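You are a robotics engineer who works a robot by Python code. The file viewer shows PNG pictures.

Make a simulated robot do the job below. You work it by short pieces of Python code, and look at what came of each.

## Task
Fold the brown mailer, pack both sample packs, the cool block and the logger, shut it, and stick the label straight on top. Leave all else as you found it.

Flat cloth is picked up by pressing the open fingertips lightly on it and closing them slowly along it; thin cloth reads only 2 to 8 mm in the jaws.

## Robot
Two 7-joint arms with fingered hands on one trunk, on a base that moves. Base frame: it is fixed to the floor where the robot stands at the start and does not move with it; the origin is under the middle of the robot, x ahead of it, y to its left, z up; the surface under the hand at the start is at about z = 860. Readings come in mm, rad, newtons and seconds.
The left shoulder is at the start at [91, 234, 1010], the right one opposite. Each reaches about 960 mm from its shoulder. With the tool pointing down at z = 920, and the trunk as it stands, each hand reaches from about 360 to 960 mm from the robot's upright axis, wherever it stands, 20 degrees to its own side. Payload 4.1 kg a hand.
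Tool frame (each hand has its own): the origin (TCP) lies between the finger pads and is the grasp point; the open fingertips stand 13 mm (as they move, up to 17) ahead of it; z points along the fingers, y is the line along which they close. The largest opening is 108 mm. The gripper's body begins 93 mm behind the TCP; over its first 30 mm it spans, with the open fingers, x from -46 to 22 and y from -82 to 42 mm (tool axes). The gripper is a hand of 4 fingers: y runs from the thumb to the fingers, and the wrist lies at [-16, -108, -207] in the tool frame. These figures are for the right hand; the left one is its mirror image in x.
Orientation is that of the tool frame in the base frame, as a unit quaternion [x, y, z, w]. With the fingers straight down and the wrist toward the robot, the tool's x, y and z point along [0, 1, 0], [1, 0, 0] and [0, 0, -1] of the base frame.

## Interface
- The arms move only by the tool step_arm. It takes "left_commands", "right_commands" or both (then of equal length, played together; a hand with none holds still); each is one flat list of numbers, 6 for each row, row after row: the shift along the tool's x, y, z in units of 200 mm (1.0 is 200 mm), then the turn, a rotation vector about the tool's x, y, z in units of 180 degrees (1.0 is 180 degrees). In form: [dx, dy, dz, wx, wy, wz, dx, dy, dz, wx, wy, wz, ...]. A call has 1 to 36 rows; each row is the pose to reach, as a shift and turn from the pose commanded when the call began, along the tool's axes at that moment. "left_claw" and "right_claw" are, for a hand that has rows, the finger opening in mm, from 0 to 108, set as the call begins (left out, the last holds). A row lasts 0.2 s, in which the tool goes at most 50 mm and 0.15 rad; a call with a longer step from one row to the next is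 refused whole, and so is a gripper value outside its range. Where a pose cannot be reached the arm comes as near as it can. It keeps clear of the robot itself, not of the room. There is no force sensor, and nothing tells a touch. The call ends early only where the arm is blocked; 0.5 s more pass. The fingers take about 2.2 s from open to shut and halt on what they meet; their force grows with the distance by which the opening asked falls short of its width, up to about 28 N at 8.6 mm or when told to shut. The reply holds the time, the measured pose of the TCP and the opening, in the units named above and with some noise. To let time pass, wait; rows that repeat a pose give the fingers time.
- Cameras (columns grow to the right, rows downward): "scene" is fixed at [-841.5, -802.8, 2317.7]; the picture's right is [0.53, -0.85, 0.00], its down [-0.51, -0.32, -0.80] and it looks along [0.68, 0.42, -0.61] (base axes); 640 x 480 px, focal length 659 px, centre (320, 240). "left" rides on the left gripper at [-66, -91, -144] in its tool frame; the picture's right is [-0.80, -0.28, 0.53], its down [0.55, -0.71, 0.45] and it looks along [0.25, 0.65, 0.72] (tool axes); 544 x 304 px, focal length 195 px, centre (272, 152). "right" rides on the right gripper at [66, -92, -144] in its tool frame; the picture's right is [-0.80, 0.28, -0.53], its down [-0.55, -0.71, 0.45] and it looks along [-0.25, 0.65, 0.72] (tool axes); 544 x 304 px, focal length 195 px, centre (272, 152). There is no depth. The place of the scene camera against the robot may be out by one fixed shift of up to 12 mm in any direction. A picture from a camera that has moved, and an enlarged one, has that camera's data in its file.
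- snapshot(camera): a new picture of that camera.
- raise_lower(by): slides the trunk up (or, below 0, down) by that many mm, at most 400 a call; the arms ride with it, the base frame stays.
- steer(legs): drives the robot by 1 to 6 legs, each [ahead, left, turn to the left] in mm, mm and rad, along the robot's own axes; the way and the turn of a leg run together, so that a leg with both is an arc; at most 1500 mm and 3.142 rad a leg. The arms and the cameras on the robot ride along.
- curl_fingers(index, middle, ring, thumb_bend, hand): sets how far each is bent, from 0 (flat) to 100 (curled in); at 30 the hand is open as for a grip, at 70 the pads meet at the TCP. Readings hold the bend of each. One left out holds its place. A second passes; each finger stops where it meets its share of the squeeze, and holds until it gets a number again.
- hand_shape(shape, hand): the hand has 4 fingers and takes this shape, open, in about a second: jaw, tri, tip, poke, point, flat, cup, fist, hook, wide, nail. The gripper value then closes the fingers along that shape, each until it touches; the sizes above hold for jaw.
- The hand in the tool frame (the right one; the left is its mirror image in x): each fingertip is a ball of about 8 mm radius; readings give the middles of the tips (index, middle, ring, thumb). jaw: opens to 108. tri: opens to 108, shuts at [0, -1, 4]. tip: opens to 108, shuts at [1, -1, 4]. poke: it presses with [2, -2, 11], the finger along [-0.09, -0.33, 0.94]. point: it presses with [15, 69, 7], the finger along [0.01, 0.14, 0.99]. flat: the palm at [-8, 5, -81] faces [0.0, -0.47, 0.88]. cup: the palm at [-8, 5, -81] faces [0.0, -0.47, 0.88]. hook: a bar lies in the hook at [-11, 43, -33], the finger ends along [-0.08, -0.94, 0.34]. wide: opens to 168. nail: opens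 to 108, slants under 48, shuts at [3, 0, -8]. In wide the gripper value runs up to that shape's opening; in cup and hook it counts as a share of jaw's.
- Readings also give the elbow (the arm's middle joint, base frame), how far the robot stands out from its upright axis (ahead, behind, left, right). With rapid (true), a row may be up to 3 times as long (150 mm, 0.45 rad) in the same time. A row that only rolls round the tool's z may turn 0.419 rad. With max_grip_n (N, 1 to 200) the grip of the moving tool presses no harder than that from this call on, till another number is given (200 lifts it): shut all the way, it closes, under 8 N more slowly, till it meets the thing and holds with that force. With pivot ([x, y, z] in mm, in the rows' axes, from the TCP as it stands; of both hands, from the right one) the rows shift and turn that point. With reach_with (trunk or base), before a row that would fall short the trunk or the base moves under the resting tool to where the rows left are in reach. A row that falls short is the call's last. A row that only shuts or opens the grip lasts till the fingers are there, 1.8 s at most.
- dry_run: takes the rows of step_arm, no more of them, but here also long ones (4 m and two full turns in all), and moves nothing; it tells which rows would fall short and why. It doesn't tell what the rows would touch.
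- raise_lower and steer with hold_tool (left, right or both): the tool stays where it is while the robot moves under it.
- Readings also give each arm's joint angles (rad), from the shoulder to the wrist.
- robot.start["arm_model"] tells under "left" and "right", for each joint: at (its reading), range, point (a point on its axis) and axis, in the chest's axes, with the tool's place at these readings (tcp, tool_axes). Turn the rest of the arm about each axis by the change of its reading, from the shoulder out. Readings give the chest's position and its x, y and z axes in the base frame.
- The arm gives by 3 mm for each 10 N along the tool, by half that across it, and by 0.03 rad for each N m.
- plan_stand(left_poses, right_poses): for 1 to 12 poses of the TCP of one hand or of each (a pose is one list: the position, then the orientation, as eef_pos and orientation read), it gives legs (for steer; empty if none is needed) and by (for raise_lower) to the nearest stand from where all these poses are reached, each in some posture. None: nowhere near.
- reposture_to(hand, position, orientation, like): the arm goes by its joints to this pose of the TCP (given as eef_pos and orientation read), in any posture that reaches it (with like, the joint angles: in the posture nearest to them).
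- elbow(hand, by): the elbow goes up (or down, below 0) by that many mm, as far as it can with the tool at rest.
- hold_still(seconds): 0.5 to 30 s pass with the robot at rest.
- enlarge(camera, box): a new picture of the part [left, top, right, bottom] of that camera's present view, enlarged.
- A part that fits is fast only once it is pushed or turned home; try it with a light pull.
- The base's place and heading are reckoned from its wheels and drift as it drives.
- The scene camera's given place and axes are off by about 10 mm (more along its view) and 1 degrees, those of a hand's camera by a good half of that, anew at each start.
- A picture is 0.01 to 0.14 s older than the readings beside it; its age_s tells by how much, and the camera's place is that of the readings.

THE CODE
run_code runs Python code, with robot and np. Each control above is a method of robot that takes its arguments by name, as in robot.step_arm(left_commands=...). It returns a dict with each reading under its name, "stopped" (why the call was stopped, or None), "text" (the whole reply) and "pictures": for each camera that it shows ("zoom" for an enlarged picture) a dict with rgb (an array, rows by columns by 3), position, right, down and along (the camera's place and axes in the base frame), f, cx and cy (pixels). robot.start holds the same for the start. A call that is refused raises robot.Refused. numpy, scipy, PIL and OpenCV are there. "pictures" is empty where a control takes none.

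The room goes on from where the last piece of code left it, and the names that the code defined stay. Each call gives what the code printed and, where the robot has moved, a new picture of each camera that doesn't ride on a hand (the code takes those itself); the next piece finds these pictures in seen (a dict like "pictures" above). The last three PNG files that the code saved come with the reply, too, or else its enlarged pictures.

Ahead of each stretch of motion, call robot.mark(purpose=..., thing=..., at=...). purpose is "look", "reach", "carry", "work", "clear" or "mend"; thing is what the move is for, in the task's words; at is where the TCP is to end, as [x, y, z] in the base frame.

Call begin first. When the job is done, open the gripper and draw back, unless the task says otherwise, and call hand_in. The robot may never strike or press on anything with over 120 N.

Request:
begin()

```text
The code runs in /workdir/runs/start0.
time: 0.0
left_eef_pos: [591.9, 209.8, 1041.2]
left_orientation: [0.708, 0.707, 0.0, -0.001]
left_gripper_width: 107.6
left_shape: jaw
left_bend: [30.0, 30.0, 30.0, 30.0]
left_fingertips: [[-9.1, 60.9, 4.1], [10.4, 62.9, 3.5], [28.4, 62.1, -0.3], [7.3, -61.2, 2.4]]
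left_joint angles: [1.377, 1.091, -0.618, 2.15, 1.326, -1.864, 1.216]
left_elbow: [373.7, 492.1, 1056.7]
right_eef_pos: [505.0, -280.8, 1041.1]
right_orientation: [0.707, 0.707, -0.001, -0.001]
right_gripper_width: 107.6
right_shape: jaw
right_bend: [30.0, 30.0, 30.0, 30.0]
right_fingertips: [[9.1, 60.8, 4.6], [-10.2, 62.4, 4.0], [-28.0, 61.9, -0.4], [-6.8, -60.8, 1.6]]
right_joint angles: [1.271, 1.367, -0.408, 1.974, -1.669, 1.81, -2.302]
right_elbow: [289.1, -557.6, 1077.9]
trunk travel left (down, up): [-500.0, 440.0]
robot x, y, heading: [0.5, 0.8, 0.002]
stands out: [674.0, 289.0, 569.0, 639.0]
chest position: [3.7, -1.3, 992.7]
chest axes: [[1.0, 0.0, -0.0038], [0.0, 1.0, 0.0004], [0.0038, -0.0004, 1.0]]
at 0 s; pictures: scene
```

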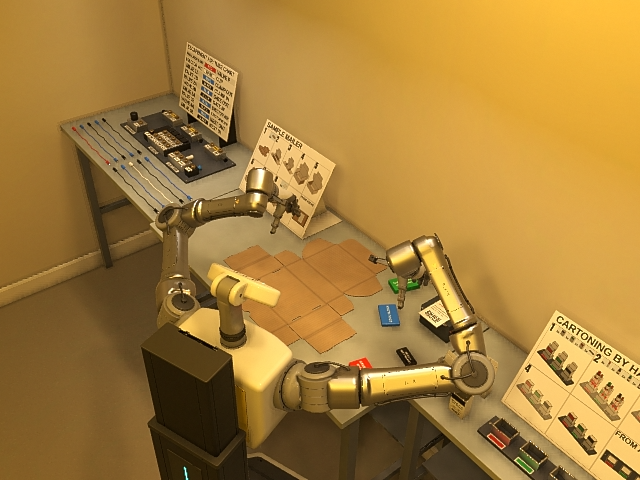

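```python
from PIL import Image
import json
def save(p,name,scale=1):
    im=Image.fromarray(np.asarray(p['rgb']).astype(np.uint8))
    if scale!=1: im=im.resize((int(im.width*scale),int(im.height*scale)),Image.LANCZOS)
    im.save(name)
print(robot.start.keys())
print(robot.start['arm_model'])
r=robot.enlarge(camera='scene',box=[230,110,350,240]); Z1=r['pictures']['zoom']; save(Z1,'a.png'); print({k:v for k,v in Z1.items() if k!='rgb'},Z1['rgb'].shape)
r=robot.enlarge(camera='scene',box=[210,220,400,365]); Z2=r['pictures']['zoom']; save(Z2,'b.png')
r=robot.enlarge(camera='scene',box=[335,260,495,400]); Z3=r['pictures']['zoom']; save(Z3,'c.png')
print(r['text'])
```

```text
dict_keys(['stopped', 'text', 'time', 'left_eef_pos', 'left_orientation', 'left_gripper_width', 'left_shape', 'left_bend', 'left_fingertips', 'left_joint angles', 'left_elbow', 'right_eef_pos', 'right_orientation', 'right_gripper_width', 'right_shape', 'right_bend', 'right_fingertips', 'right_joint angles', 'right_elbow', 'trunk travel left (down, up)', 'robot x, y, heading', 'stands out', 'chest position', 'chest axes', 'pictures', 'arm_model'])
{'left': {'at': [1.37706, 1.09066, -0.61732, 2.15094, 1.3261, -1.86384, 1.21597], 'range': [[-1.15192, 2.96706], [-0.40143, 2.56563], [-2.56563, 2.56563], [0.03491, 2.51327], [-2.86234, 2.86234], [-2.00713, 2.00713], [-3.00197, 3.00197]], 'point': [[66.2, 166.1, 0.5], [87.5, 234.5, 17.3], [166.7, 317.1, 26.9], [369.3, 490.8, 67.1], [406.5, 404.6, 124.8], [475.1, 225.7, 258.8], [508.4, 225.7, 215.1]], 'axis': [[0.0011, -0.9555, -0.2951], [0.1889, -0.2896, 0.9383], [-0.6899, -0.7191, -0.0831], [0.4605, -0.3474, -0.8169], [-0.0889, 0.8976, -0.4319], [-0.7454, -0.3476, -0.5689], [-0.6069, 0.0004, 0.7948]], 'slides': [False, False, False, False, False, False, False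], 'tcp': [584.6, 209.4, 52.6], 'tool_axes': [[0.0001, 1.0, -0.0005], [1.0, -0.0001, 0.0063], [0.0063, -0.0005, -1.0]]}, 'right': {'at': [1.27147, 1.36659, -0.40753, 1.97327, -1.66923, 1.81043, -2.30209], 'range': [[-1.15192, 2.96706], [-0.40143, 2.56563], [-2.56563, 2.56563], [0.03491, 2.51327], [-2.86234, 2.86234], [-2.00713, 2.00713], [-3.00197, 3.00197]], 'point': [[66.2, -165.3, 0.6], [87.0, -234.3, 15.4], [139.9, -335.2, 29.7], [282.4, -557.7, 84.8], [342.4, -501.7, 158.4], [387.2, -295.8, 259.6], [420.6, -295.8, 215.9]], 'axis': [[-0.0011, -0.9552, 0.2959], [-0.2915, -0.2827, -0.9138], [0.4611, -0.8785, 0.1247], [-0.6539, -0.2414, 0.717], [0.3713, 0.7233, 0.5822], [-0.5918, 0.6675, -0.4519], [0.6069, -0.0001, -0.7948]], 'slides': [False, False, False, False, False, False, False], 'tcp': [496.7, -279.6, 53.3], 'tool_axes': [[-0.0003, 1.0, -0.0003], [1.0, 0.0003, 0.0064], [0.0064, -0.0003, -1.0]]}}
{'position': array([-841.5, -802.8, 2317.7]), 'right': array([ 0.5256, -0.8507,  0.    ]), 'down': array([-0.5149, -0.3181, -0.7961]), 'along': array([ 0.6772,  0.4184, -0.6052]), 'f': 2434.7, 'cx': 430.8, 'cy': 480.0, 'age_s': 0.036} (480, 640, 3)
3.43 times; it has an f, cx and cy of its own
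at 0 s; pictures: a.png, b.png, c.png
```

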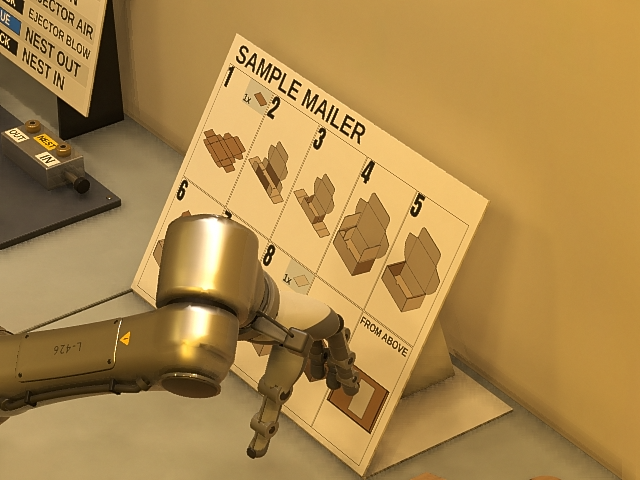

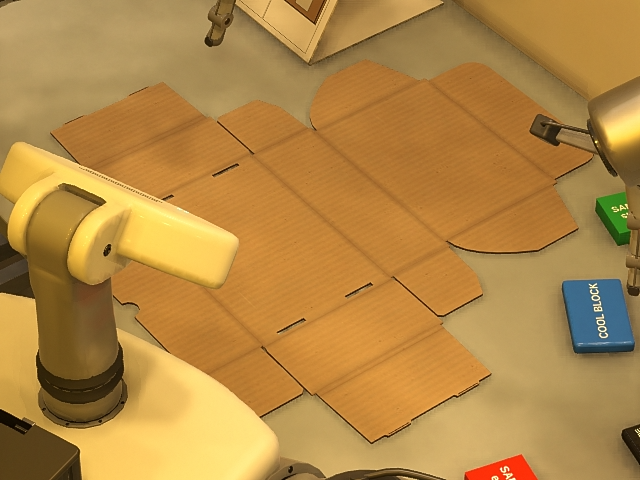

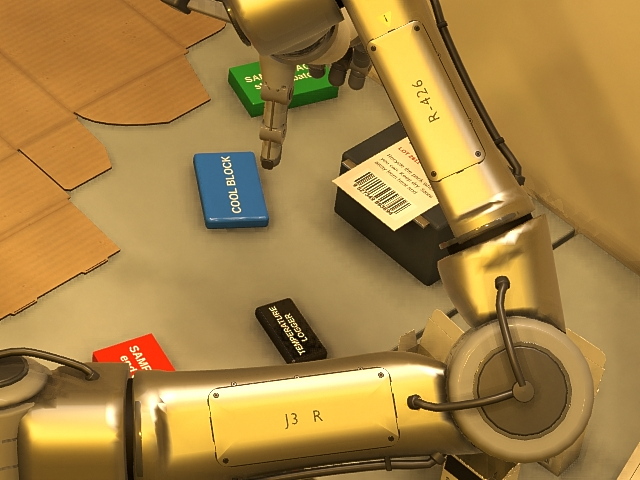

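```python
L0=robot.snapshot(camera='left')['pictures']['left']; R0=robot.snapshot(camera='right')['pictures']['right']
save(L0,'a.png',2);save(R0,'b.png',2)
S0=robot.start['pictures']['scene']
for p in (L0,R0,S0): print({k:v for k,v in p.items() if k!='rgb'})
r=robot.enlarge(camera='scene',box=[250,120,335,200]); Z1=r['pictures']['zoom']; save(Z1,'c.png',1.5)
```

```text
{'position': array([ 501. ,  143.1, 1184. ]), 'right': array([-0.2826, -0.7977, -0.5329]), 'down': array([-0.7065,  0.5488, -0.4468]), 'along': array([ 0.6488,  0.2502, -0.7187]), 'f': 194.7, 'cx': 272.0, 'cy': 152.0, 'age_s': 0.021}
{'position': array([ 413.4, -213.9, 1186.7]), 'right': array([ 0.2836, -0.7986,  0.5307]), 'down': array([-0.7063, -0.5484, -0.4479]), 'along': array([ 0.6487, -0.2478, -0.7195]), 'f': 194.7, 'cx': 272.0, 'cy': 152.0, 'age_s': 0.024}
{'position': array([-841.5, -802.8, 2317.7]), 'right': array([ 0.5256, -0.8507,  0.    ]), 'down': array([-0.5149, -0.3181, -0.7961]), 'along': array([ 0.6772,  0.4184, -0.6052]), 'f': 659.4, 'cx': 320.0, 'cy': 240.0, 'age_s': 0.036}
at 0 s; pictures: a.png, b.png, c.png
```

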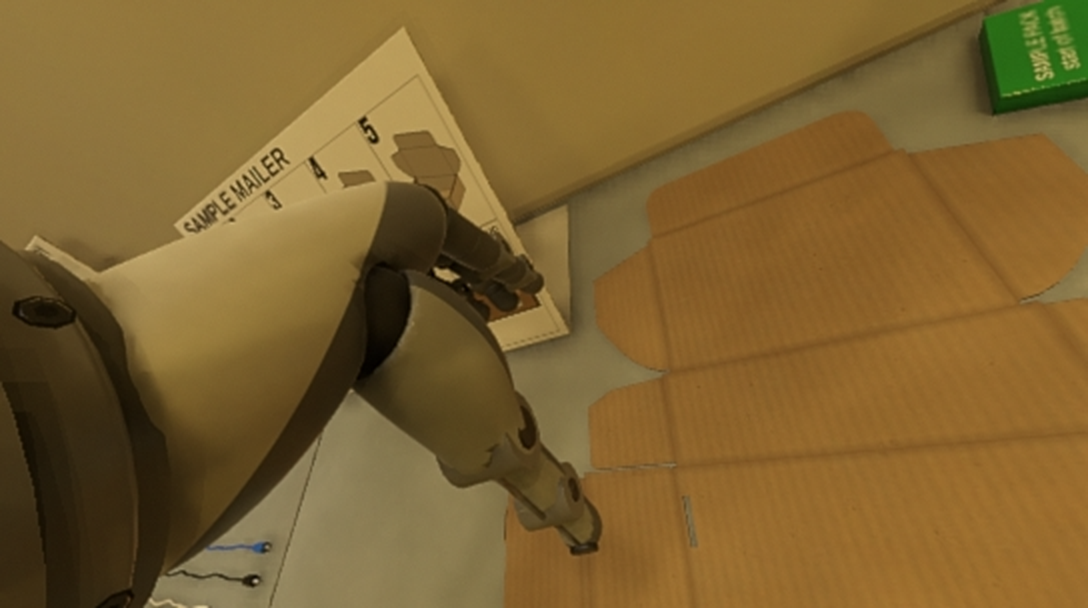

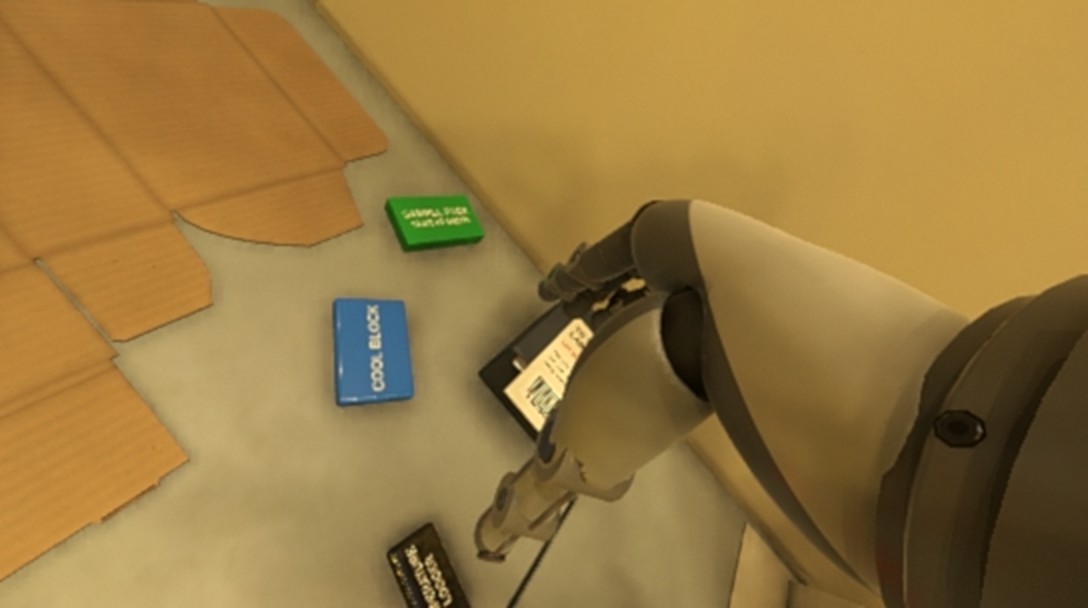

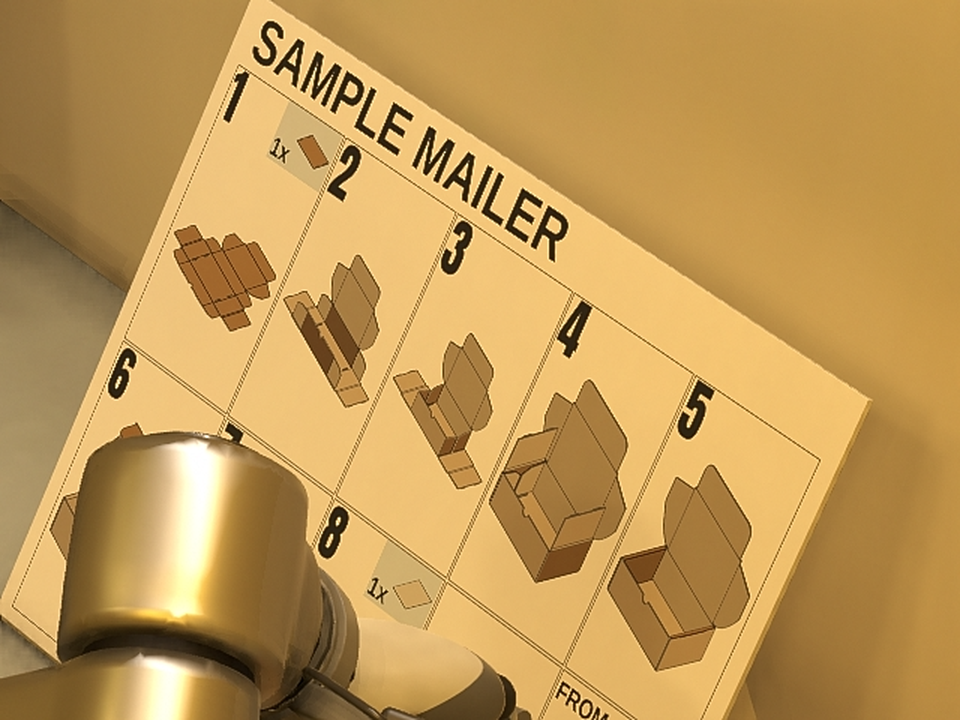

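```python
import cv2
from scipy.spatial.transform import Rotation as Rot
def proj(p,P):
    P=np.asarray(P,float); d=P-p['position']
    z=d@p['along']
    return np.stack([p['cx']+p['f']*(d@p['right'])/z, p['cy']+p['f']*(d@p['down'])/z],-1)
def ray(p,u,v):
    d=np.asarray(p['along'])+np.asarray(p['right'])*(u-p['cx'])/p['f']+np.asarray(p['down'])*(v-p['cy'])/p['f']
    return np.asarray(p['position'],float),d/np.linalg.norm(d)
def hit(p,u,v,z):
    o,d=ray(p,u,v); return o+d*(z-o[2])/d[2]
def tri(obs):
    A=np.zeros((3,3));b=np.zeros(3)
    for p,u,v in obs:
        o,d=ray(p,u,v);M=np.eye(3)-np.outer(d,d);A+=M;b+=M@o
    X=np.linalg.solve(A,b)
    return X,[float(np.linalg.norm(np.cross(X-ray(*o)[0],ray(*o)[1]))) for o in obs]
def ortho(p,z,x0,x1,y0,y1,s=1.5,grid=50):
    # picture: up=+x, left=+y
    ys=y1-np.arange(int((y1-y0)*s))/s; xs=x1-np.arange(int((x1-x0)*s))/s
    Y,X=np.meshgrid(ys,xs); P=np.stack([X,Y,np.full_like(X,z)],-1)
    uv=proj(p,P).astype(np.float32)
    uv[((P-p['position'])@p['along'])<1]=-100
    im=cv2.remap(np.asarray(p['rgb']).astype(np.uint8),uv[...,0]-0.5,uv[...,1]-0.5,cv2.INTER_CUBIC)
    if grid:
        ov=im.copy()
        for x in range(int(np.ceil(x0/grid))*grid,int(x1)+1,grid):
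            r_=int(round((x1-x)*s)); cv2.line(ov,(0,r_),(im.shape[1],r_),(0,255,255),1)
        for y in range(int(np.ceil(y0/grid))*grid,int(y1)+1,grid):
            c=int(round((y1-y)*s)); cv2.line(ov,(c,0),(c,im.shape[0]),(0,255,255),1)
        im=cv2.addWeighted(im,0.75,ov,0.25,0)
        for x in range(int(np.ceil(x0/grid))*grid,int(x1)+1,grid):
            cv2.putText(im,str(x),(2,int((x1-x)*s)-2),0,0.4,(255,255,255),1)
        for y in range(int(np.ceil(y0/grid))*grid,int(y1)+1,grid):
            cv2.putText(im,str(y),(int((y1-y)*s)+2,12),0,0.4,(255,255,255),1)
    return im
def sv(im,name): Image.fromarray(im).save(name)
def zoom(cam,box): return robot.enlarge(camera=cam,box=[int(b) for b in box])['pictures']['zoom']
sv(ortho(Z2,860,250,850,-250,400,1.6),'a.png')
sv(ortho(L0,860,250,850,-250,400,1.6),'b.png')
sv(ortho(R0,860,250,850,-500,300,1.4),'c.png')
```

```text
at 0 s; pictures: a.png, b.png, c.png
```

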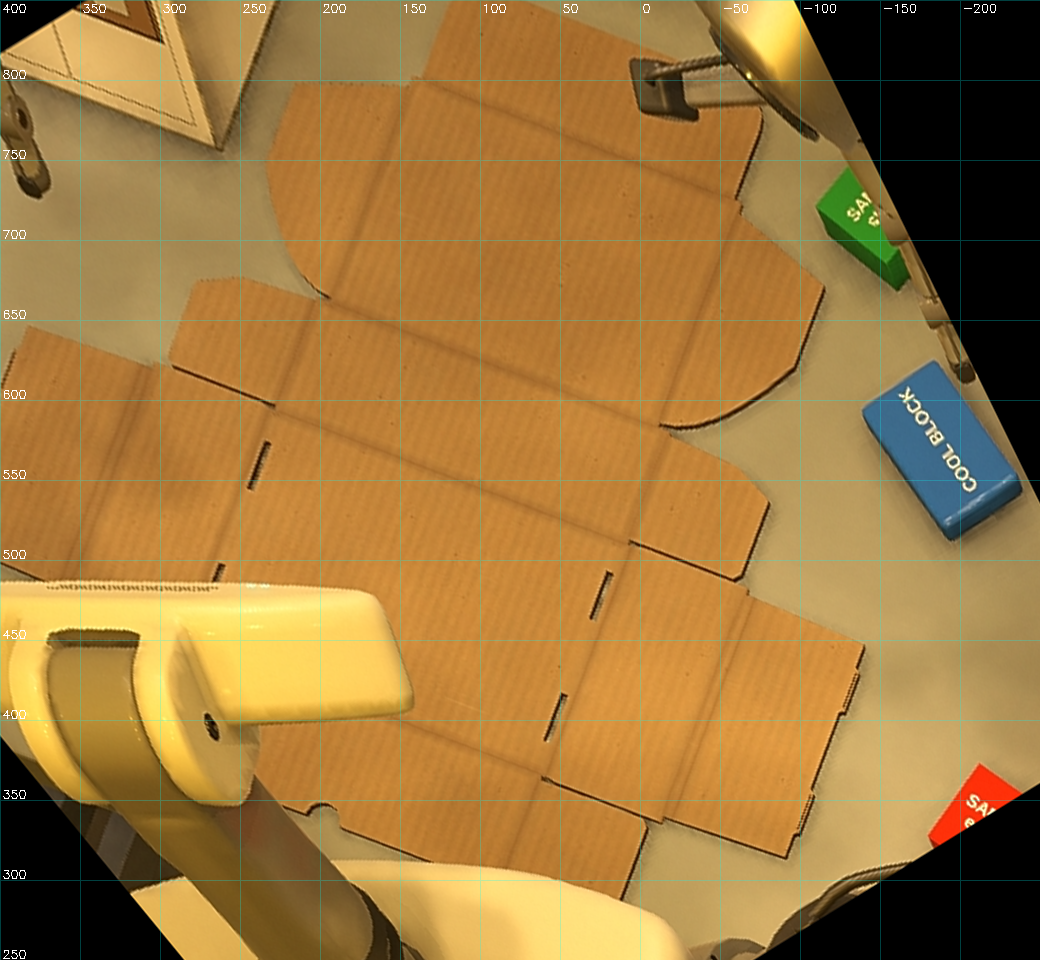

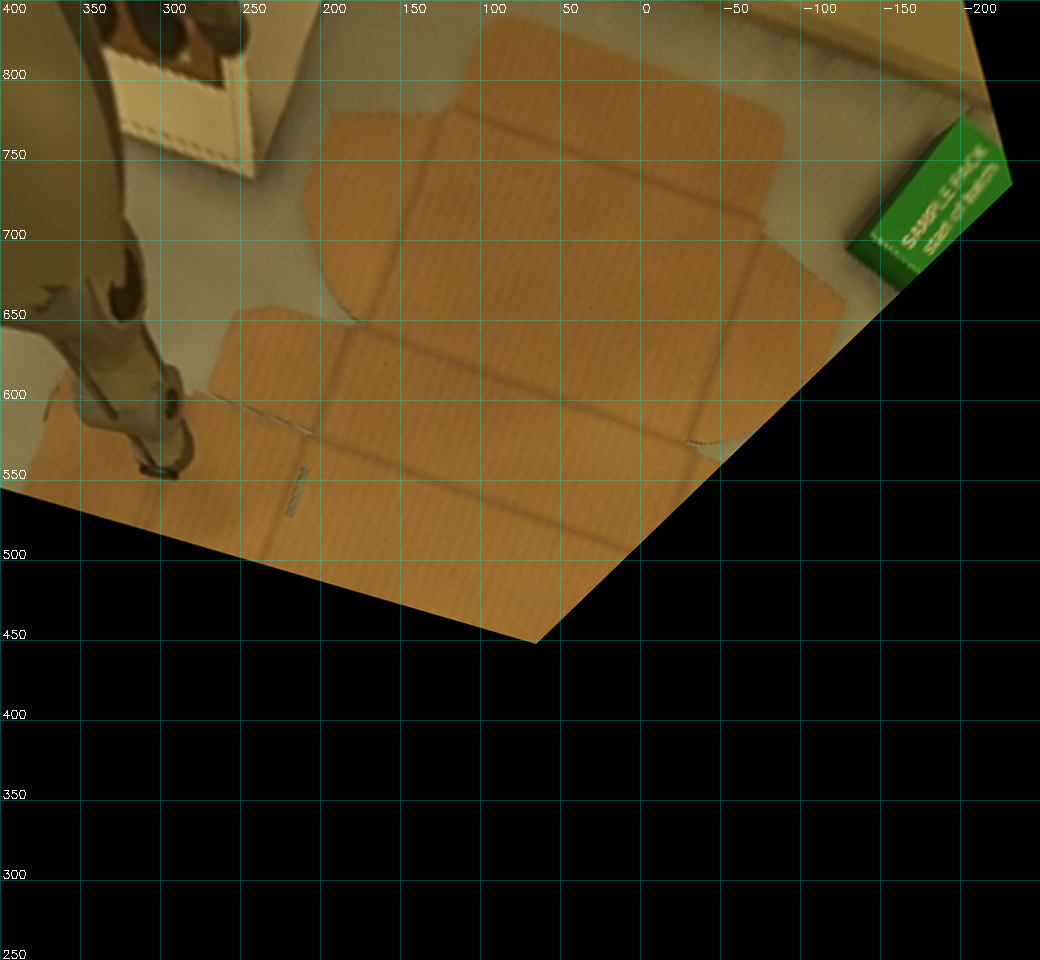

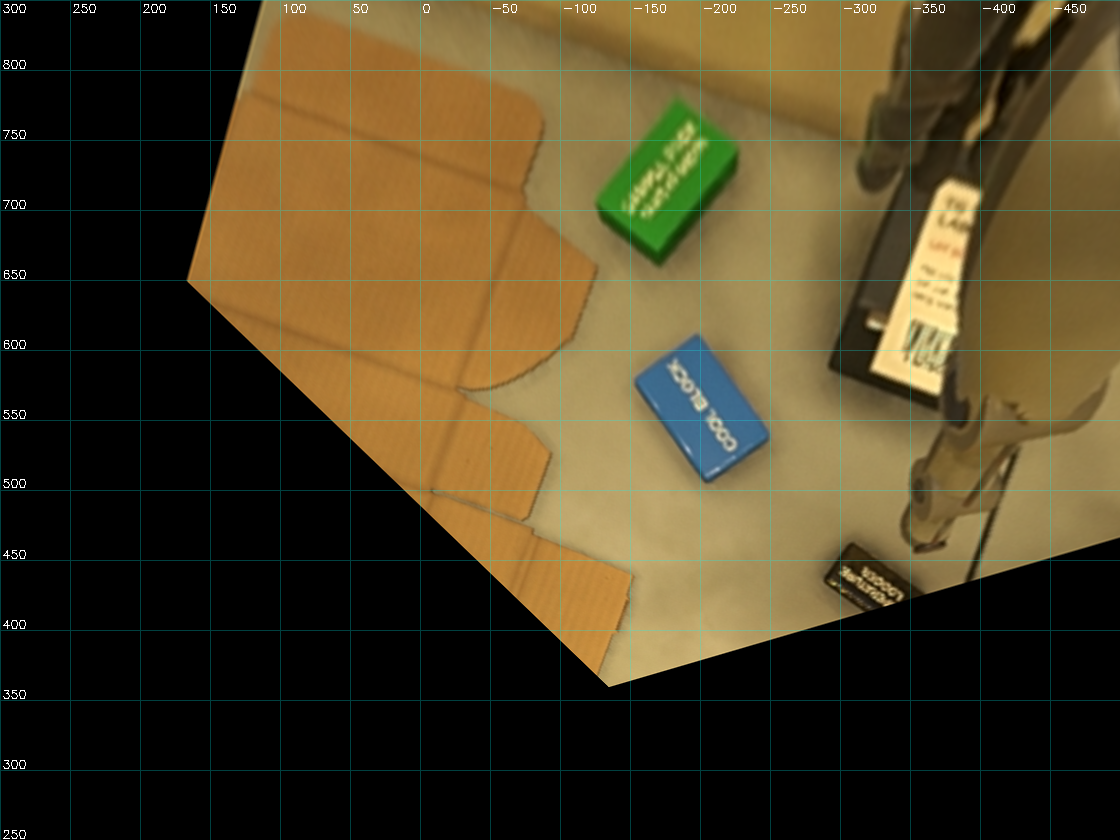

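```python
Zw=zoom('scene',[130,160,490,430])
sv(ortho(Zw,860,50,1050,-650,800,0.8,100),'a.png')
Za=zoom('scene',[285,280,365,360]); save(Za,'b.png',1.5)
Zb=zoom('scene',[185,220,290,300]); save(Zb,'c.png',1.5)
```

```text
at 0 s; pictures: a.png, b.png, c.png
```

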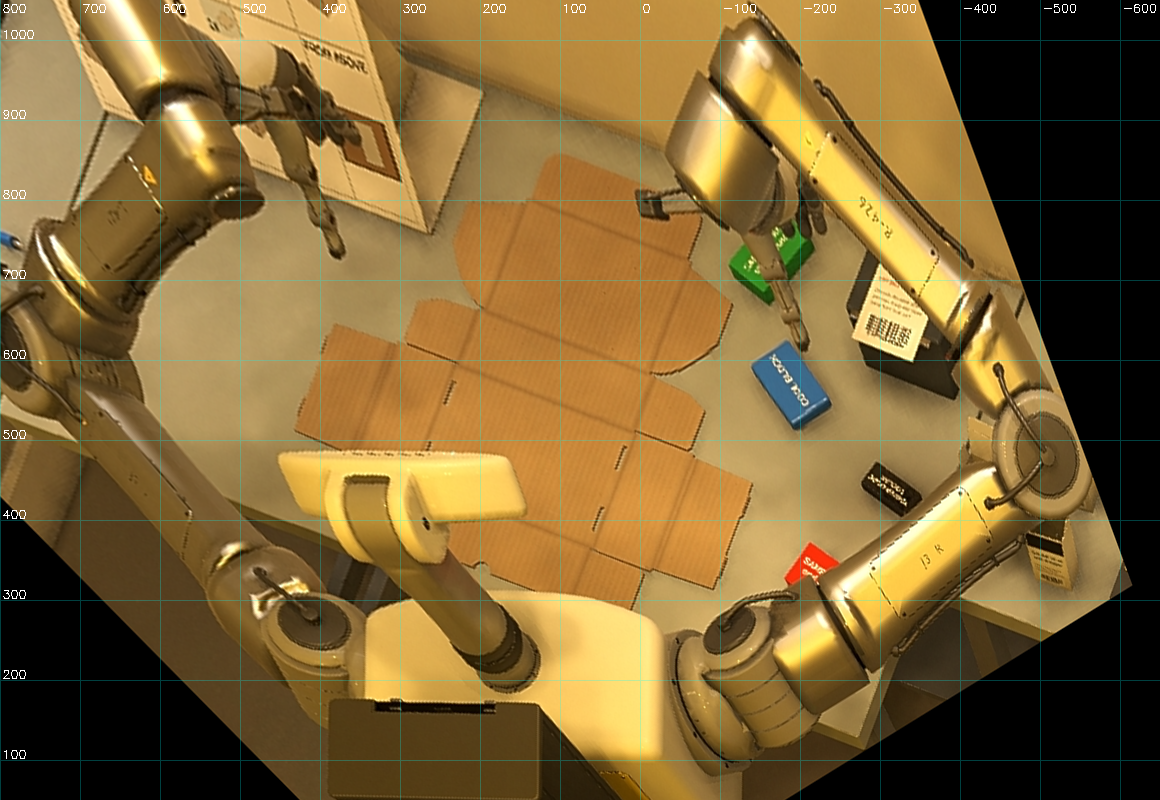

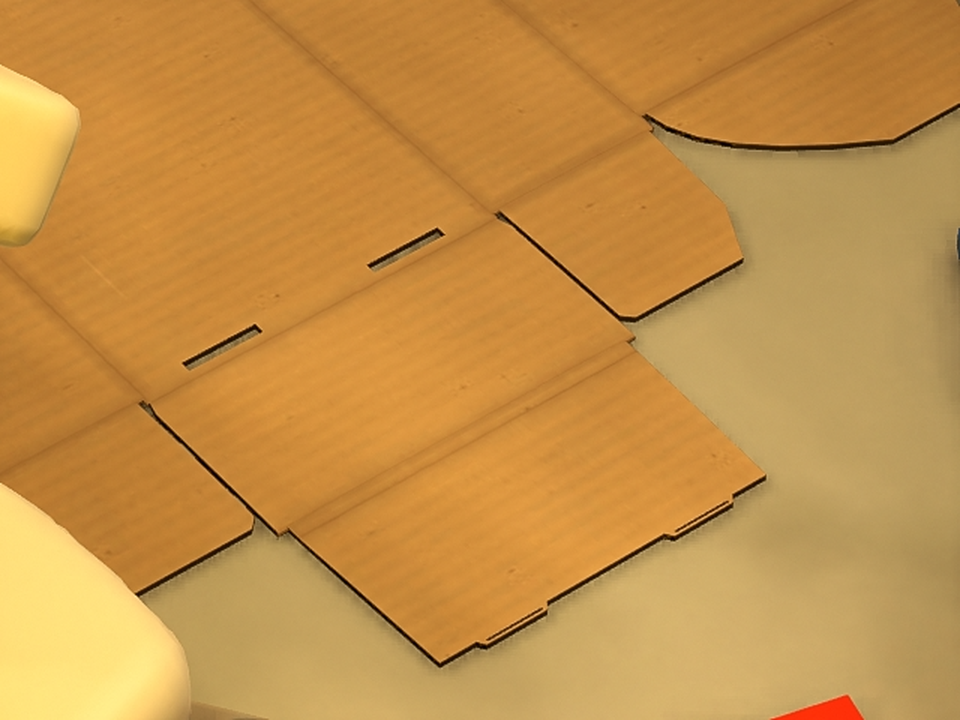

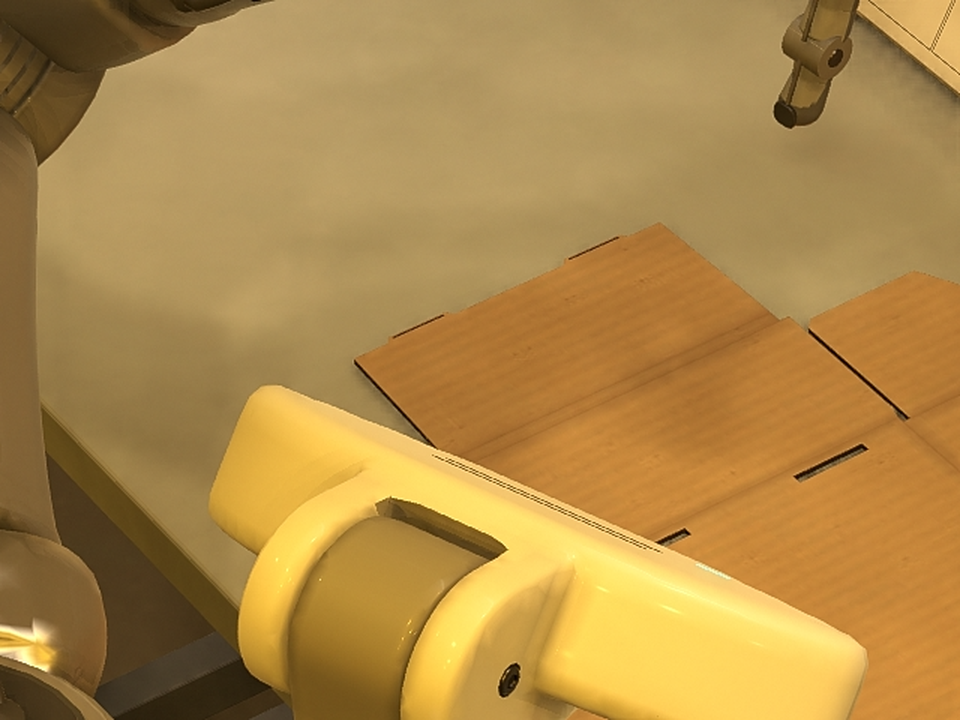

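```python
Za=zoom('right',[200,90,380,290]); save(Za,'a.png',1.8)
Zb=zoom('scene',[360,235,440,315]); save(Zb,'b.png',1.5)
Zc=zoom('scene',[258,180,328,240]); save(Zc,'c.png',1.5)
```

```text
at 0 s; pictures: a.png, b.png, c.png
```

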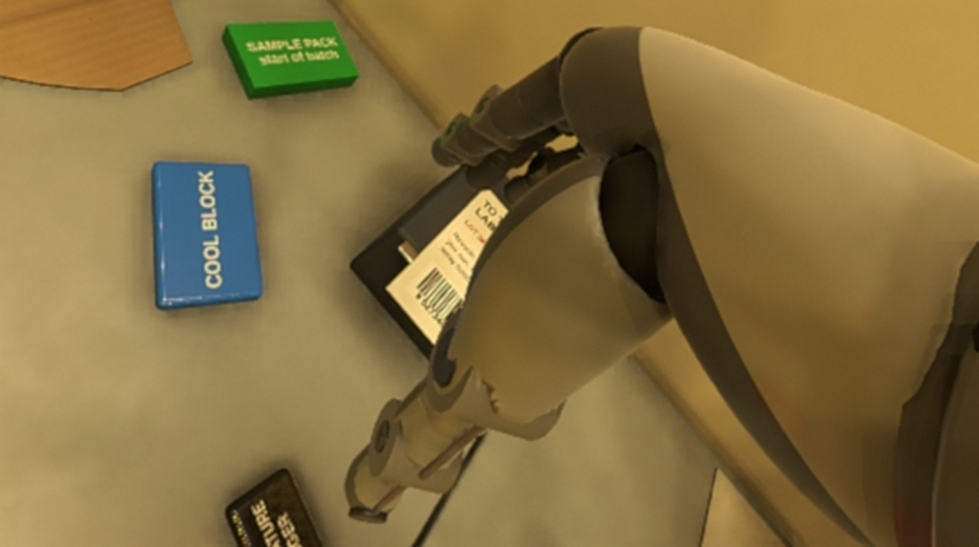

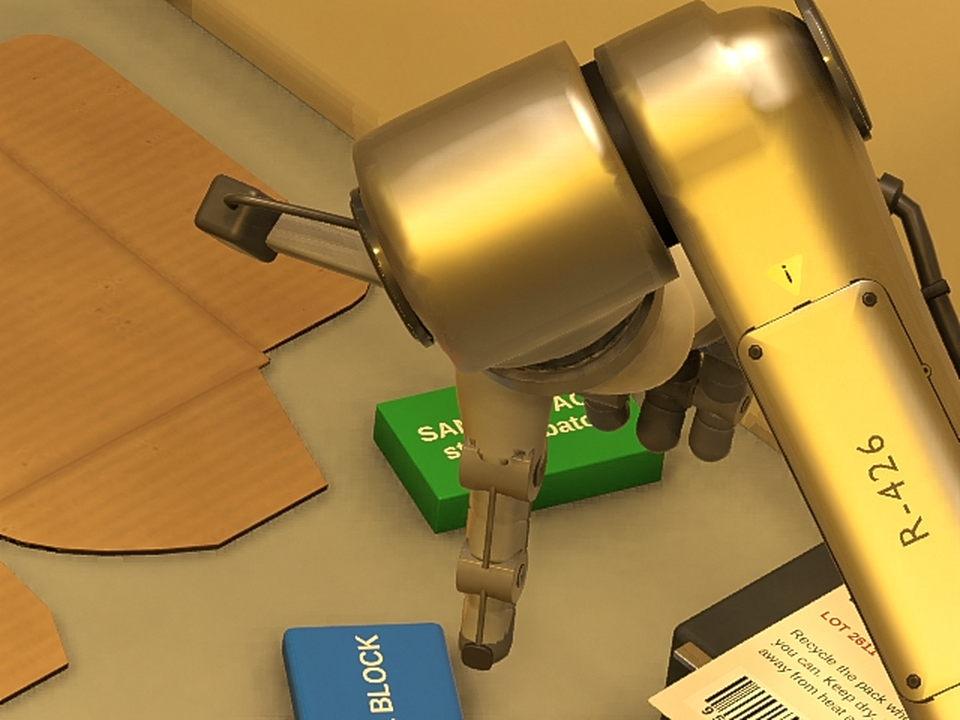

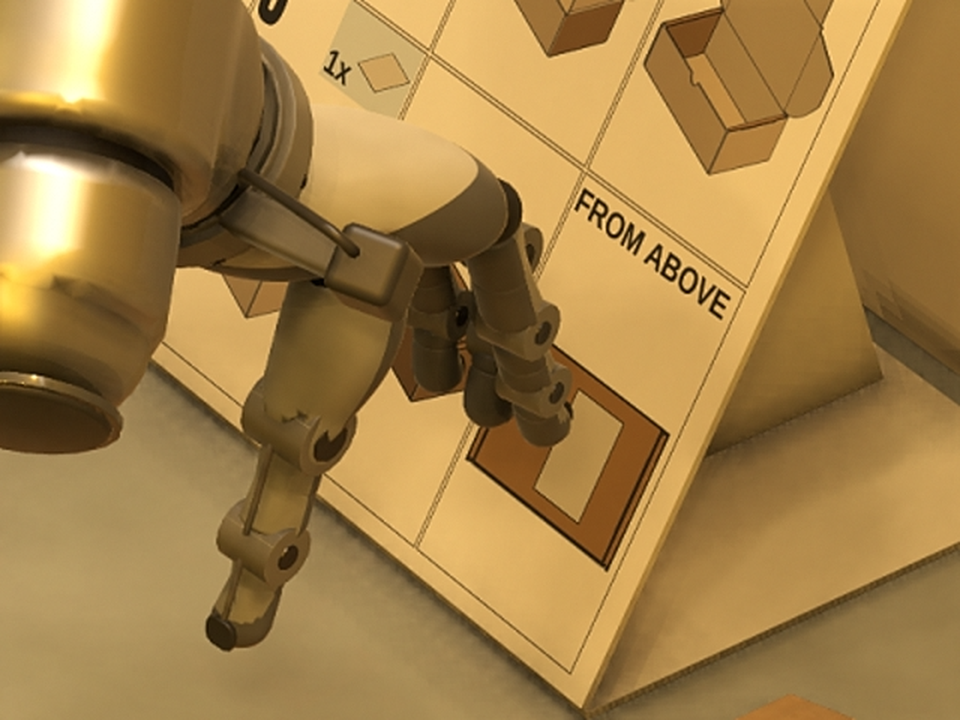

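```python
from scipy.optimize import least_squares
AM=robot.start['arm_model']
def fk(hand,q,full=False):
    m=AM[hand]; R=np.eye(3); t=np.zeros(3); pts=[]
    for i in range(7):
        a=np.array(m['axis'][i]);a=a/np.linalg.norm(a); p=np.array(m['point'][i])
        pts.append(R@p+t)
        Ri=Rot.from_rotvec(a*(q[i]-m['at'][i])).as_matrix()
        t=t+R@(p-Ri@p); R=R@Ri
    T=np.array(m['tool_axes']).T
    if full: return R@np.array(m['tcp'])+t,R@T,pts
    return R@np.array(m['tcp'])+t,R@T
def ik(hand,p,Rm,q0=None,n=1):
    m=AM[hand]; lo=np.array(m['range'])[:,0]+0.05; hi=np.array(m['range'])[:,1]-0.05
    q0=np.clip(np.array(m['at'] if q0 is None else q0),lo+1e-3,hi-1e-3)
    def f(q):
        P,R_=fk(hand,q)
        return np.r_[(P-p),200*Rot.from_matrix(R_@Rm.T).as_rotvec(),0.7*(q-q0)]
    s=least_squares(f,q0,bounds=(lo,hi),max_nfev=60)
    return s.x,np.linalg.norm(s.fun[:6])
RD=np.array([[0,1,0],[1,0,0],[0,0,-1]],float).T
def ori(yaw=0,pitch=0,roll=0):
    # yaw about up (deg, + = fingers side turns left); pitch + = tool z tilts toward the fingers' side (forward); roll + = tool z tilts to tool +x (left)
    return (Rot.from_euler('z',yaw,degrees=True)*Rot.from_euler('y',-pitch,degrees=True)*Rot.from_euler('x',roll,degrees=True)).as_matrix()@RD
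print(ori(0,20,0)[:,2],ori(0,0,20)[:,2],ori(90,0,0)[:,1])
for h in (0,150,280):
  print('trunk',h)
  for (u,v) in ((-150,-60),(0,-200),(0,-60),(150,-150)):
    s=''
    for yaw in (-90,-45,0,45,90,135):
      for pit in (0,):
        q,e=ik('right',np.array([540+u,v,870-992.7-h]),ori(yaw,pit))
        s+=f' y{yaw}:{e:4.0f}[{q[4]:.1f},{q[5]:.1f},{q[6]:.1f}]'
    print((u,v),s)
```

```text
[ 0.34202014  0.         -0.93969262] [ 0.          0.34202014 -0.93969262] [2.22044605e-16 1.00000000e+00 0.00000000e+00]
trunk 0
(-150, -60)  y-90:   0[-1.2,2.0,0.1] y-45:   0[-1.6,2.0,-0.5] y0:   0[-1.9,2.0,-1.3] y45:   0[-1.8,1.6,-2.3] y90:  47[-1.6,1.3,-3.0] y135: 164[-1.4,2.0,-3.0]
(0, -200)  y-90:   0[-1.5,2.0,-0.5] y-45:   0[-2.0,2.0,-1.2] y0:   0[-2.0,1.7,-2.1] y45:  11[-1.6,1.1,-3.0] y90:  47[-2.8,-0.8,-1.8] y135:  69[-2.8,-1.4,-2.3]
(0, -60)  y-90:   0[-1.4,2.0,-0.4] y-45:   0[-1.9,2.0,-1.0] y0:   0[-2.1,1.8,-1.8] y45:   0[-1.9,1.4,-2.7] y90:   0[-2.8,-0.6,-1.6] y135:   0[-2.8,-1.2,-2.2]
(150, -150)  y-90:   0[-1.7,2.0,-0.9] y-45:   0[-2.3,2.0,-1.6] y0:   0[-2.2,1.5,-2.3] y45:  34[-1.6,0.9,-3.0] y90:   9[-2.8,-1.1,-1.7] y135:  25[-2.8,-2.0,-2.1]
trunk 150
(-150, -60)  y-90:   0[-1.5,2.0,0.2] y-45:   0[-1.9,2.0,-0.3] y0:   0[-2.4,2.0,-1.4] y45:   0[-2.2,1.4,-2.4] y90:   0[-2.4,-0.0,-2.2] y135:   0[-2.8,-0.6,-2.3]
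(0, -200)  y-90:   0[-1.8,2.0,-0.4] y-45:   0[-2.3,2.0,-1.2] y0:   0[-2.3,1.5,-2.1] y45:   0[-1.7,0.5,-3.0] y90:  12[-2.8,-0.5,-2.0] y135:  63[-2.8,-1.1,-2.5]
(0, -60)  y-90:   0[-1.7,2.0,-0.3] y-45:   0[-2.2,2.0,-0.9] y0:   0[-2.4,1.7,-1.8] y45:   0[-2.1,1.2,-2.8] y90:   0[-2.8,-0.4,-1.7] y135:   0[-2.8,-1.0,-2.3]
(150, -150)  y-90:   0[-2.1,2.0,-0.8] y-45:   0[-2.5,1.8,-1.5] y0:   0[-2.4,1.4,-2.3] y45:  26[-1.6,0.5,-3.0] y90:   0[-2.8,-0.9,-1.8] y135:  34[-2.8,-1.9,-2.2]
trunk 280
(-150, -60)  y-90:   0[-1.9,2.0,0.1] y-45:   0[-2.3,2.0,-0.4] y0:   0[-2.8,1.8,-1.5] y45:   0[-2.5,1.2,-2.5] y90:   0[-2.2,0.1,-2.7] y135:   0[-2.8,-0.4,-2.4]
(0, -200)  y-90:   0[-2.2,2.0,-0.5] y-45:   0[-2.7,1.9,-1.3] y0:   0[-2.6,1.3,-2.1] y45:   0[-1.9,0.5,-3.0] y90:   0[-2.8,-0.5,-2.1] y135:  50[-2.8,-0.9,-2.6]
(0, -60)  y-90:   0[-2.0,2.0,-0.3] y-45:   0[-2.6,2.0,-1.1] y0:   0[-2.7,1.5,-1.9] y45:   0[-2.3,1.0,-2.8] y90:   0[-2.8,-0.3,-1.9] y135:   4[-2.8,-0.9,-2.4]
(150, -150)  y-90:   0[-2.6,1.9,-1.0] y-45:   0[-2.7,1.7,-1.5] y0:   0[-2.5,1.2,-2.2] y45:  22[-1.6,0.2,-3.0] y90:   0[-2.8,-0.8,-1.9] y135:  41[-2.8,-1.6,-2.3]
at 0 s; pictures: none, as the robot has not moved
```

```python
for h in (100,200,300):
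  print('trunk',h)
  for (u,v,z) in ((-150,-60,10),(0,-270,10),(0,-120,170),(0,-60,10),(120,-150,10),(150,-100,80)):
    s=''
    for yaw in (-60,0,45,90,135):
        q,e=ik('right',np.array([540+u,v,860+z-992.7-h]),ori(yaw,0),q0=[1.27,1.3,-0.4,1.9,1.3,-1.5,0.9-yaw/60])
        s+=f' y{yaw}:{e:3.0f}[{q[2]:.1f},{q[4]:.1f},{q[5]:.1f},{q[6]:.1f}]'
    print((u,v,z),s)
Zl=zoom('left',[280,30,544,304]); save(Zl,'a.png',2)
Zr=zoom('right',[0,0,260,304]); save(Zr,'b.png',2)
print(Zl['rgb'].shape,Zr['rgb'].shape)
```

```text
trunk 100
(-150, -60, 10)  y-60: 57[-1.4,1.6,-2.0,3.0] y0: 73[-1.3,1.1,-2.0,2.0] y45: 63[-0.6,0.9,-2.0,0.6] y90: 18[-0.3,1.4,-2.0,-0.1] y135:  0[-0.8,1.9,-1.4,-0.7]
(0, -270, 10)  y-60:  0[-1.3,1.1,-2.0,2.5] y0:  0[-0.7,0.7,-1.5,1.2] y45:  0[-0.5,1.3,-1.2,0.2] y90:  0[-0.5,1.8,-1.4,-0.7] y135:  0[-0.6,2.0,-1.8,-1.4]
(0, -120, 170)  y-60:  0[-1.4,1.7,-2.0,2.7] y0:  0[-0.8,1.1,-1.9,1.5] y45:  0[-0.6,1.4,-1.5,0.7] y90:  0[-0.5,1.9,-1.5,-0.2] y135:  0[-0.6,2.2,-1.8,-1.0]
(0, -60, 10)  y-60:  0[-1.5,1.4,-2.0,2.9] y0:  0[-1.1,0.6,-1.9,1.6] y45:  0[-0.8,0.9,-1.4,0.7] y90:  0[-0.7,1.5,-1.3,-0.3] y135:  0[-0.8,1.9,-1.7,-1.0]
(120, -150, 10)  y-60:  0[-1.3,1.1,-2.0,2.4] y0:  0[-0.9,0.7,-1.6,1.2] y45:  0[-0.7,1.1,-1.3,0.3] y90:  0[-0.6,1.6,-1.5,-0.7] y135:  0[-0.6,1.8,-1.9,-1.4]
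(150, -100, 80)  y-60:  0[-1.4,1.2,-2.0,2.3] y0:  0[-0.9,0.8,-1.6,1.2] y45:  0[-0.7,1.2,-1.4,0.3] y90:  0[-0.6,1.6,-1.5,-0.6] y135:  0[-0.7,1.8,-2.0,-1.5]
trunk 200
(-150, -60, 10)  y-60: 54[-1.6,1.2,-2.0,3.0] y0:  0[-0.8,-0.5,-2.0,0.5] y45: 10[-0.5,-0.1,-2.0,-0.5] y90:  0[-0.6,1.1,-1.6,-0.2] y135:  0[-0.9,1.7,-1.4,-0.9]
(0, -270, 10)  y-60:  0[-1.3,0.8,-2.0,2.4] y0:  0[-0.8,0.5,-1.4,1.2] y45:  0[-0.6,1.1,-1.0,0.2] y90:  0[-0.5,1.7,-1.3,-0.8] y135:  0[-0.7,1.9,-1.7,-1.5]
(0, -120, 170)  y-60:  0[-1.5,1.4,-2.0,2.8] y0:  0[-0.9,0.8,-1.8,1.5] y45:  0[-0.7,1.1,-1.4,0.6] y90:  0[-0.6,1.7,-1.4,-0.3] y135:  0[-0.7,2.1,-1.7,-1.1]
(0, -60, 10)  y-60:  0[-1.6,1.1,-2.0,2.9] y0:  0[-1.2,0.4,-1.7,1.5] y45:  0[-0.9,0.7,-1.3,0.6] y90:  0[-0.8,1.4,-1.3,-0.4] y135:  0[-0.8,1.7,-1.6,-1.2]
(120, -150, 10)  y-60:  0[-1.3,0.8,-2.0,2.3] y0:  0[-1.0,0.5,-1.4,1.2] y45:  0[-0.8,1.0,-1.1,0.2] y90:  0[-0.7,1.5,-1.4,-0.8] y135:  0[-0.7,1.7,-1.8,-1.6]
(150, -100, 80)  y-60:  0[-1.3,0.9,-2.0,2.3] y0:  0[-1.0,0.6,-1.5,1.2] y45:  0[-0.8,1.0,-1.2,0.3] y90:  0[-0.7,1.5,-1.4,-0.7] y135:  0[-0.6,1.6,-1.9,-1.6]
trunk 300
(-150, -60, 10)  y-60: 40[-1.7,0.9,-2.0,3.0] y0:  0[-1.4,-0.1,-1.8,1.6] y45:  0[-1.1,0.2,-1.3,0.6] y90:  0[-0.9,1.0,-1.2,-0.3] y135:  0[-1.0,1.5,-1.4,-1.0]
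(0, -270, 10)  y-60:  0[-1.3,0.5,-1.9,2.3] y0:  0[-0.9,0.3,-1.2,1.2] y45:  0[-0.7,0.9,-0.9,0.1] y90:  0[-0.6,1.6,-1.2,-1.0] y135:  0[-0.7,1.7,-1.7,-1.6]
(0, -120, 170)  y-60:  0[-1.5,1.2,-2.0,2.8] y0:  0[-1.0,0.5,-1.8,1.4] y45:  0[-0.8,0.9,-1.3,0.5] y90:  0[-0.7,1.5,-1.3,-0.4] y135:  0[-0.7,1.9,-1.7,-1.2]
(0, -60, 10)  y-60:  0[-1.6,0.8,-2.0,2.7] y0:  0[-1.2,0.2,-1.5,1.4] y45:  0[-0.9,0.5,-1.2,0.4] y90:  0[-0.9,1.2,-1.2,-0.5] y135:  0[-0.9,1.6,-1.6,-1.3]
(120, -150, 10)  y-60:  0[-1.3,0.6,-1.8,2.3] y0:  0[-1.0,0.3,-1.3,1.2] y45:  0[-0.8,0.9,-1.0,0.1] y90:  0[-0.7,1.5,-1.3,-1.0] y135:  0[-0.7,1.5,-1.7,-1.8]
(150, -100, 80)  y-60:  0[-1.3,0.7,-1.9,2.3] y0:  0[-1.1,0.5,-1.4,1.2] y45:  0[-0.8,0.9,-1.1,0.2] y90:  0[-0.7,1.5,-1.3,-0.9] y135:  0[-0.7,1.5,-1.8,-1.8]
(304, 544, 3) (304, 544, 3)
at 0 s; pictures: a.png, b.png
```

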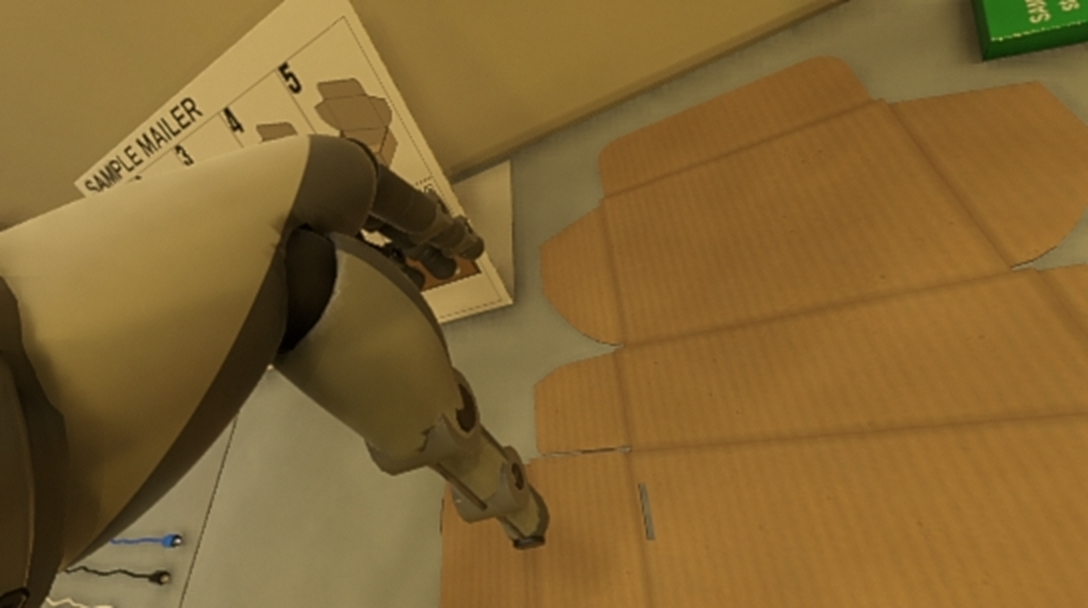

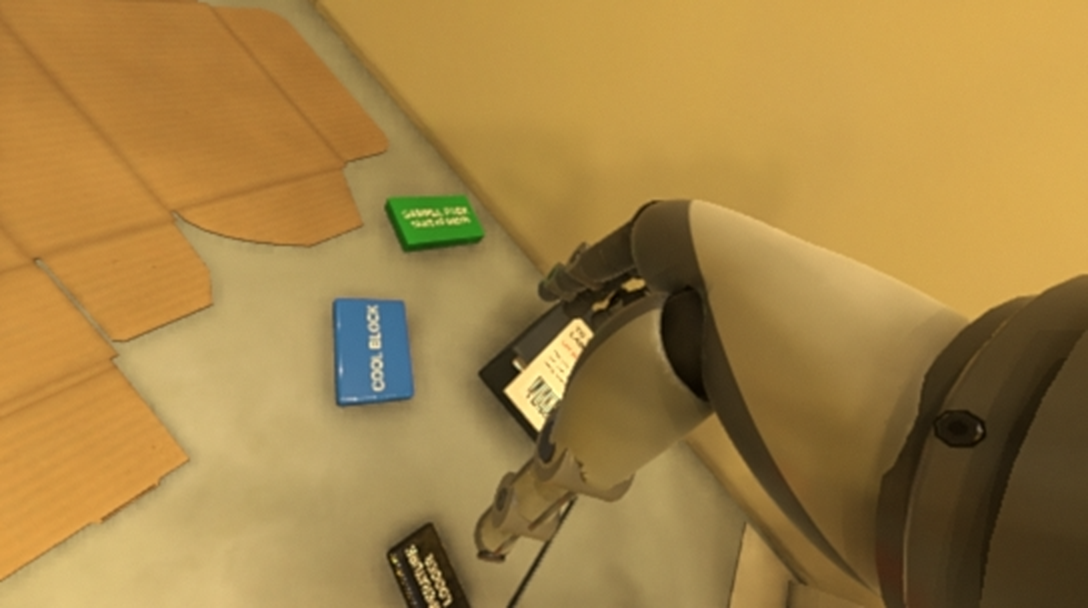

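```python
SZ0=zoom('scene',[210,220,400,365])
robot.mark(purpose='reach',thing='brown mailer',at=[552,320,1041])
r=robot.steer(legs=[[-135,316,-0.363]])
print(r['text'])
r=robot.raise_lower(by=200,hold_tool='both')
print(r['text'])
L1=robot.snapshot(camera='left')['pictures']['left']; R1=robot.snapshot(camera='right')['pictures']['right']
save(L1,'a.png',2);save(R1,'b.png',2)
```

```text
time: 2.6
left_eef_pos: [553.6, 323.9, 1042.0]
left_orientation: [0.823, 0.568, 0.0, -0.001]
left_gripper_width: 107.6
left_shape: jaw
left_bend: [30.0, 30.0, 30.0, 30.0]
left_fingertips: [[-9.1, 60.9, 4.1], [10.4, 62.9, 3.5], [28.4, 62.1, -0.3], [7.3, -61.2, 2.4]]
left_joint angles: [1.379, 1.091, -0.618, 2.15, 1.328, -1.866, 1.216]
left_elbow: [450.9, 662.7, 1059.2]
right_eef_pos: [297.8, -102.7, 1042.0]
right_orientation: [0.822, 0.569, 0.0, 0.0]
right_gripper_width: 107.6
right_shape: jaw
right_bend: [30.0, 30.0, 30.0, 30.0]
right_fingertips: [[9.1, 60.8, 4.6], [-10.2, 62.4, 4.0], [-28.0, 61.9, -0.4], [-6.8, -60.8, 1.6]]
right_joint angles: [1.271, 1.367, -0.407, 1.972, -1.669, 1.812, -2.302]
right_elbow: [-2.2, -283.7, 1074.6]
trunk travel left (down, up): [-500.0, 440.0]
robot x, y, heading: [-72.7, 338.6, -0.359]
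stands out: [674.0, 289.0, 569.0, 639.0]
chest position: [-70.0, 336.6, 993.1]
chest axes: [[0.9348, -0.3553, -0.0035], [0.3553, 0.9348, 0.0], [0.0033, -0.0012, 1.0]]
time: 6.2
left_eef_pos: [553.7, 321.4, 1041.6]
left_orientation: [0.823, 0.568, 0.0, -0.002]
left_gripper_width: 107.6
left_shape: jaw
left_bend: [30.0, 30.0, 30.0, 30.0]
left_fingertips: [[-9.1, 60.9, 4.1], [10.4, 62.9, 3.5], [28.4, 62.1, -0.3], [7.3, -61.2, 2.4]]
left_joint angles: [0.977, 1.068, -0.794, 2.328, 0.901, -1.644, 1.292]
left_elbow: [429.9, 701.0, 1140.4]
right_eef_pos: [297.4, -103.1, 1040.6]
right_orientation: [0.822, 0.569, 0.0, -0.002]
right_gripper_width: 107.6
right_shape: jaw
right_bend: [30.0, 30.0, 30.0, 30.0]
right_fingertips: [[9.1, 60.8, 4.6], [-10.2, 62.4, 4.0], [-28.0, 61.9, -0.4], [-6.8, -60.8, 1.6]]
right_joint angles: [0.81, 1.389, -0.466, 2.236, -1.96, 1.471, -2.166]
right_elbow: [-53.2, -298.6, 1192.4]
trunk travel left (down, up): [-700.0, 240.0]
robot x, y, heading: [-72.6, 338.4, -0.359]
stands out: [674.0, 289.0, 593.0, 664.0]
chest position: [-69.0, 336.0, 1193.0]
chest axes: [[0.9348, -0.3552, -0.0035], [0.3552, 0.9348, 0.0004], [0.0031, -0.0016, 1.0]]
at 6 s; pictures: scene, a.png, b.png
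```

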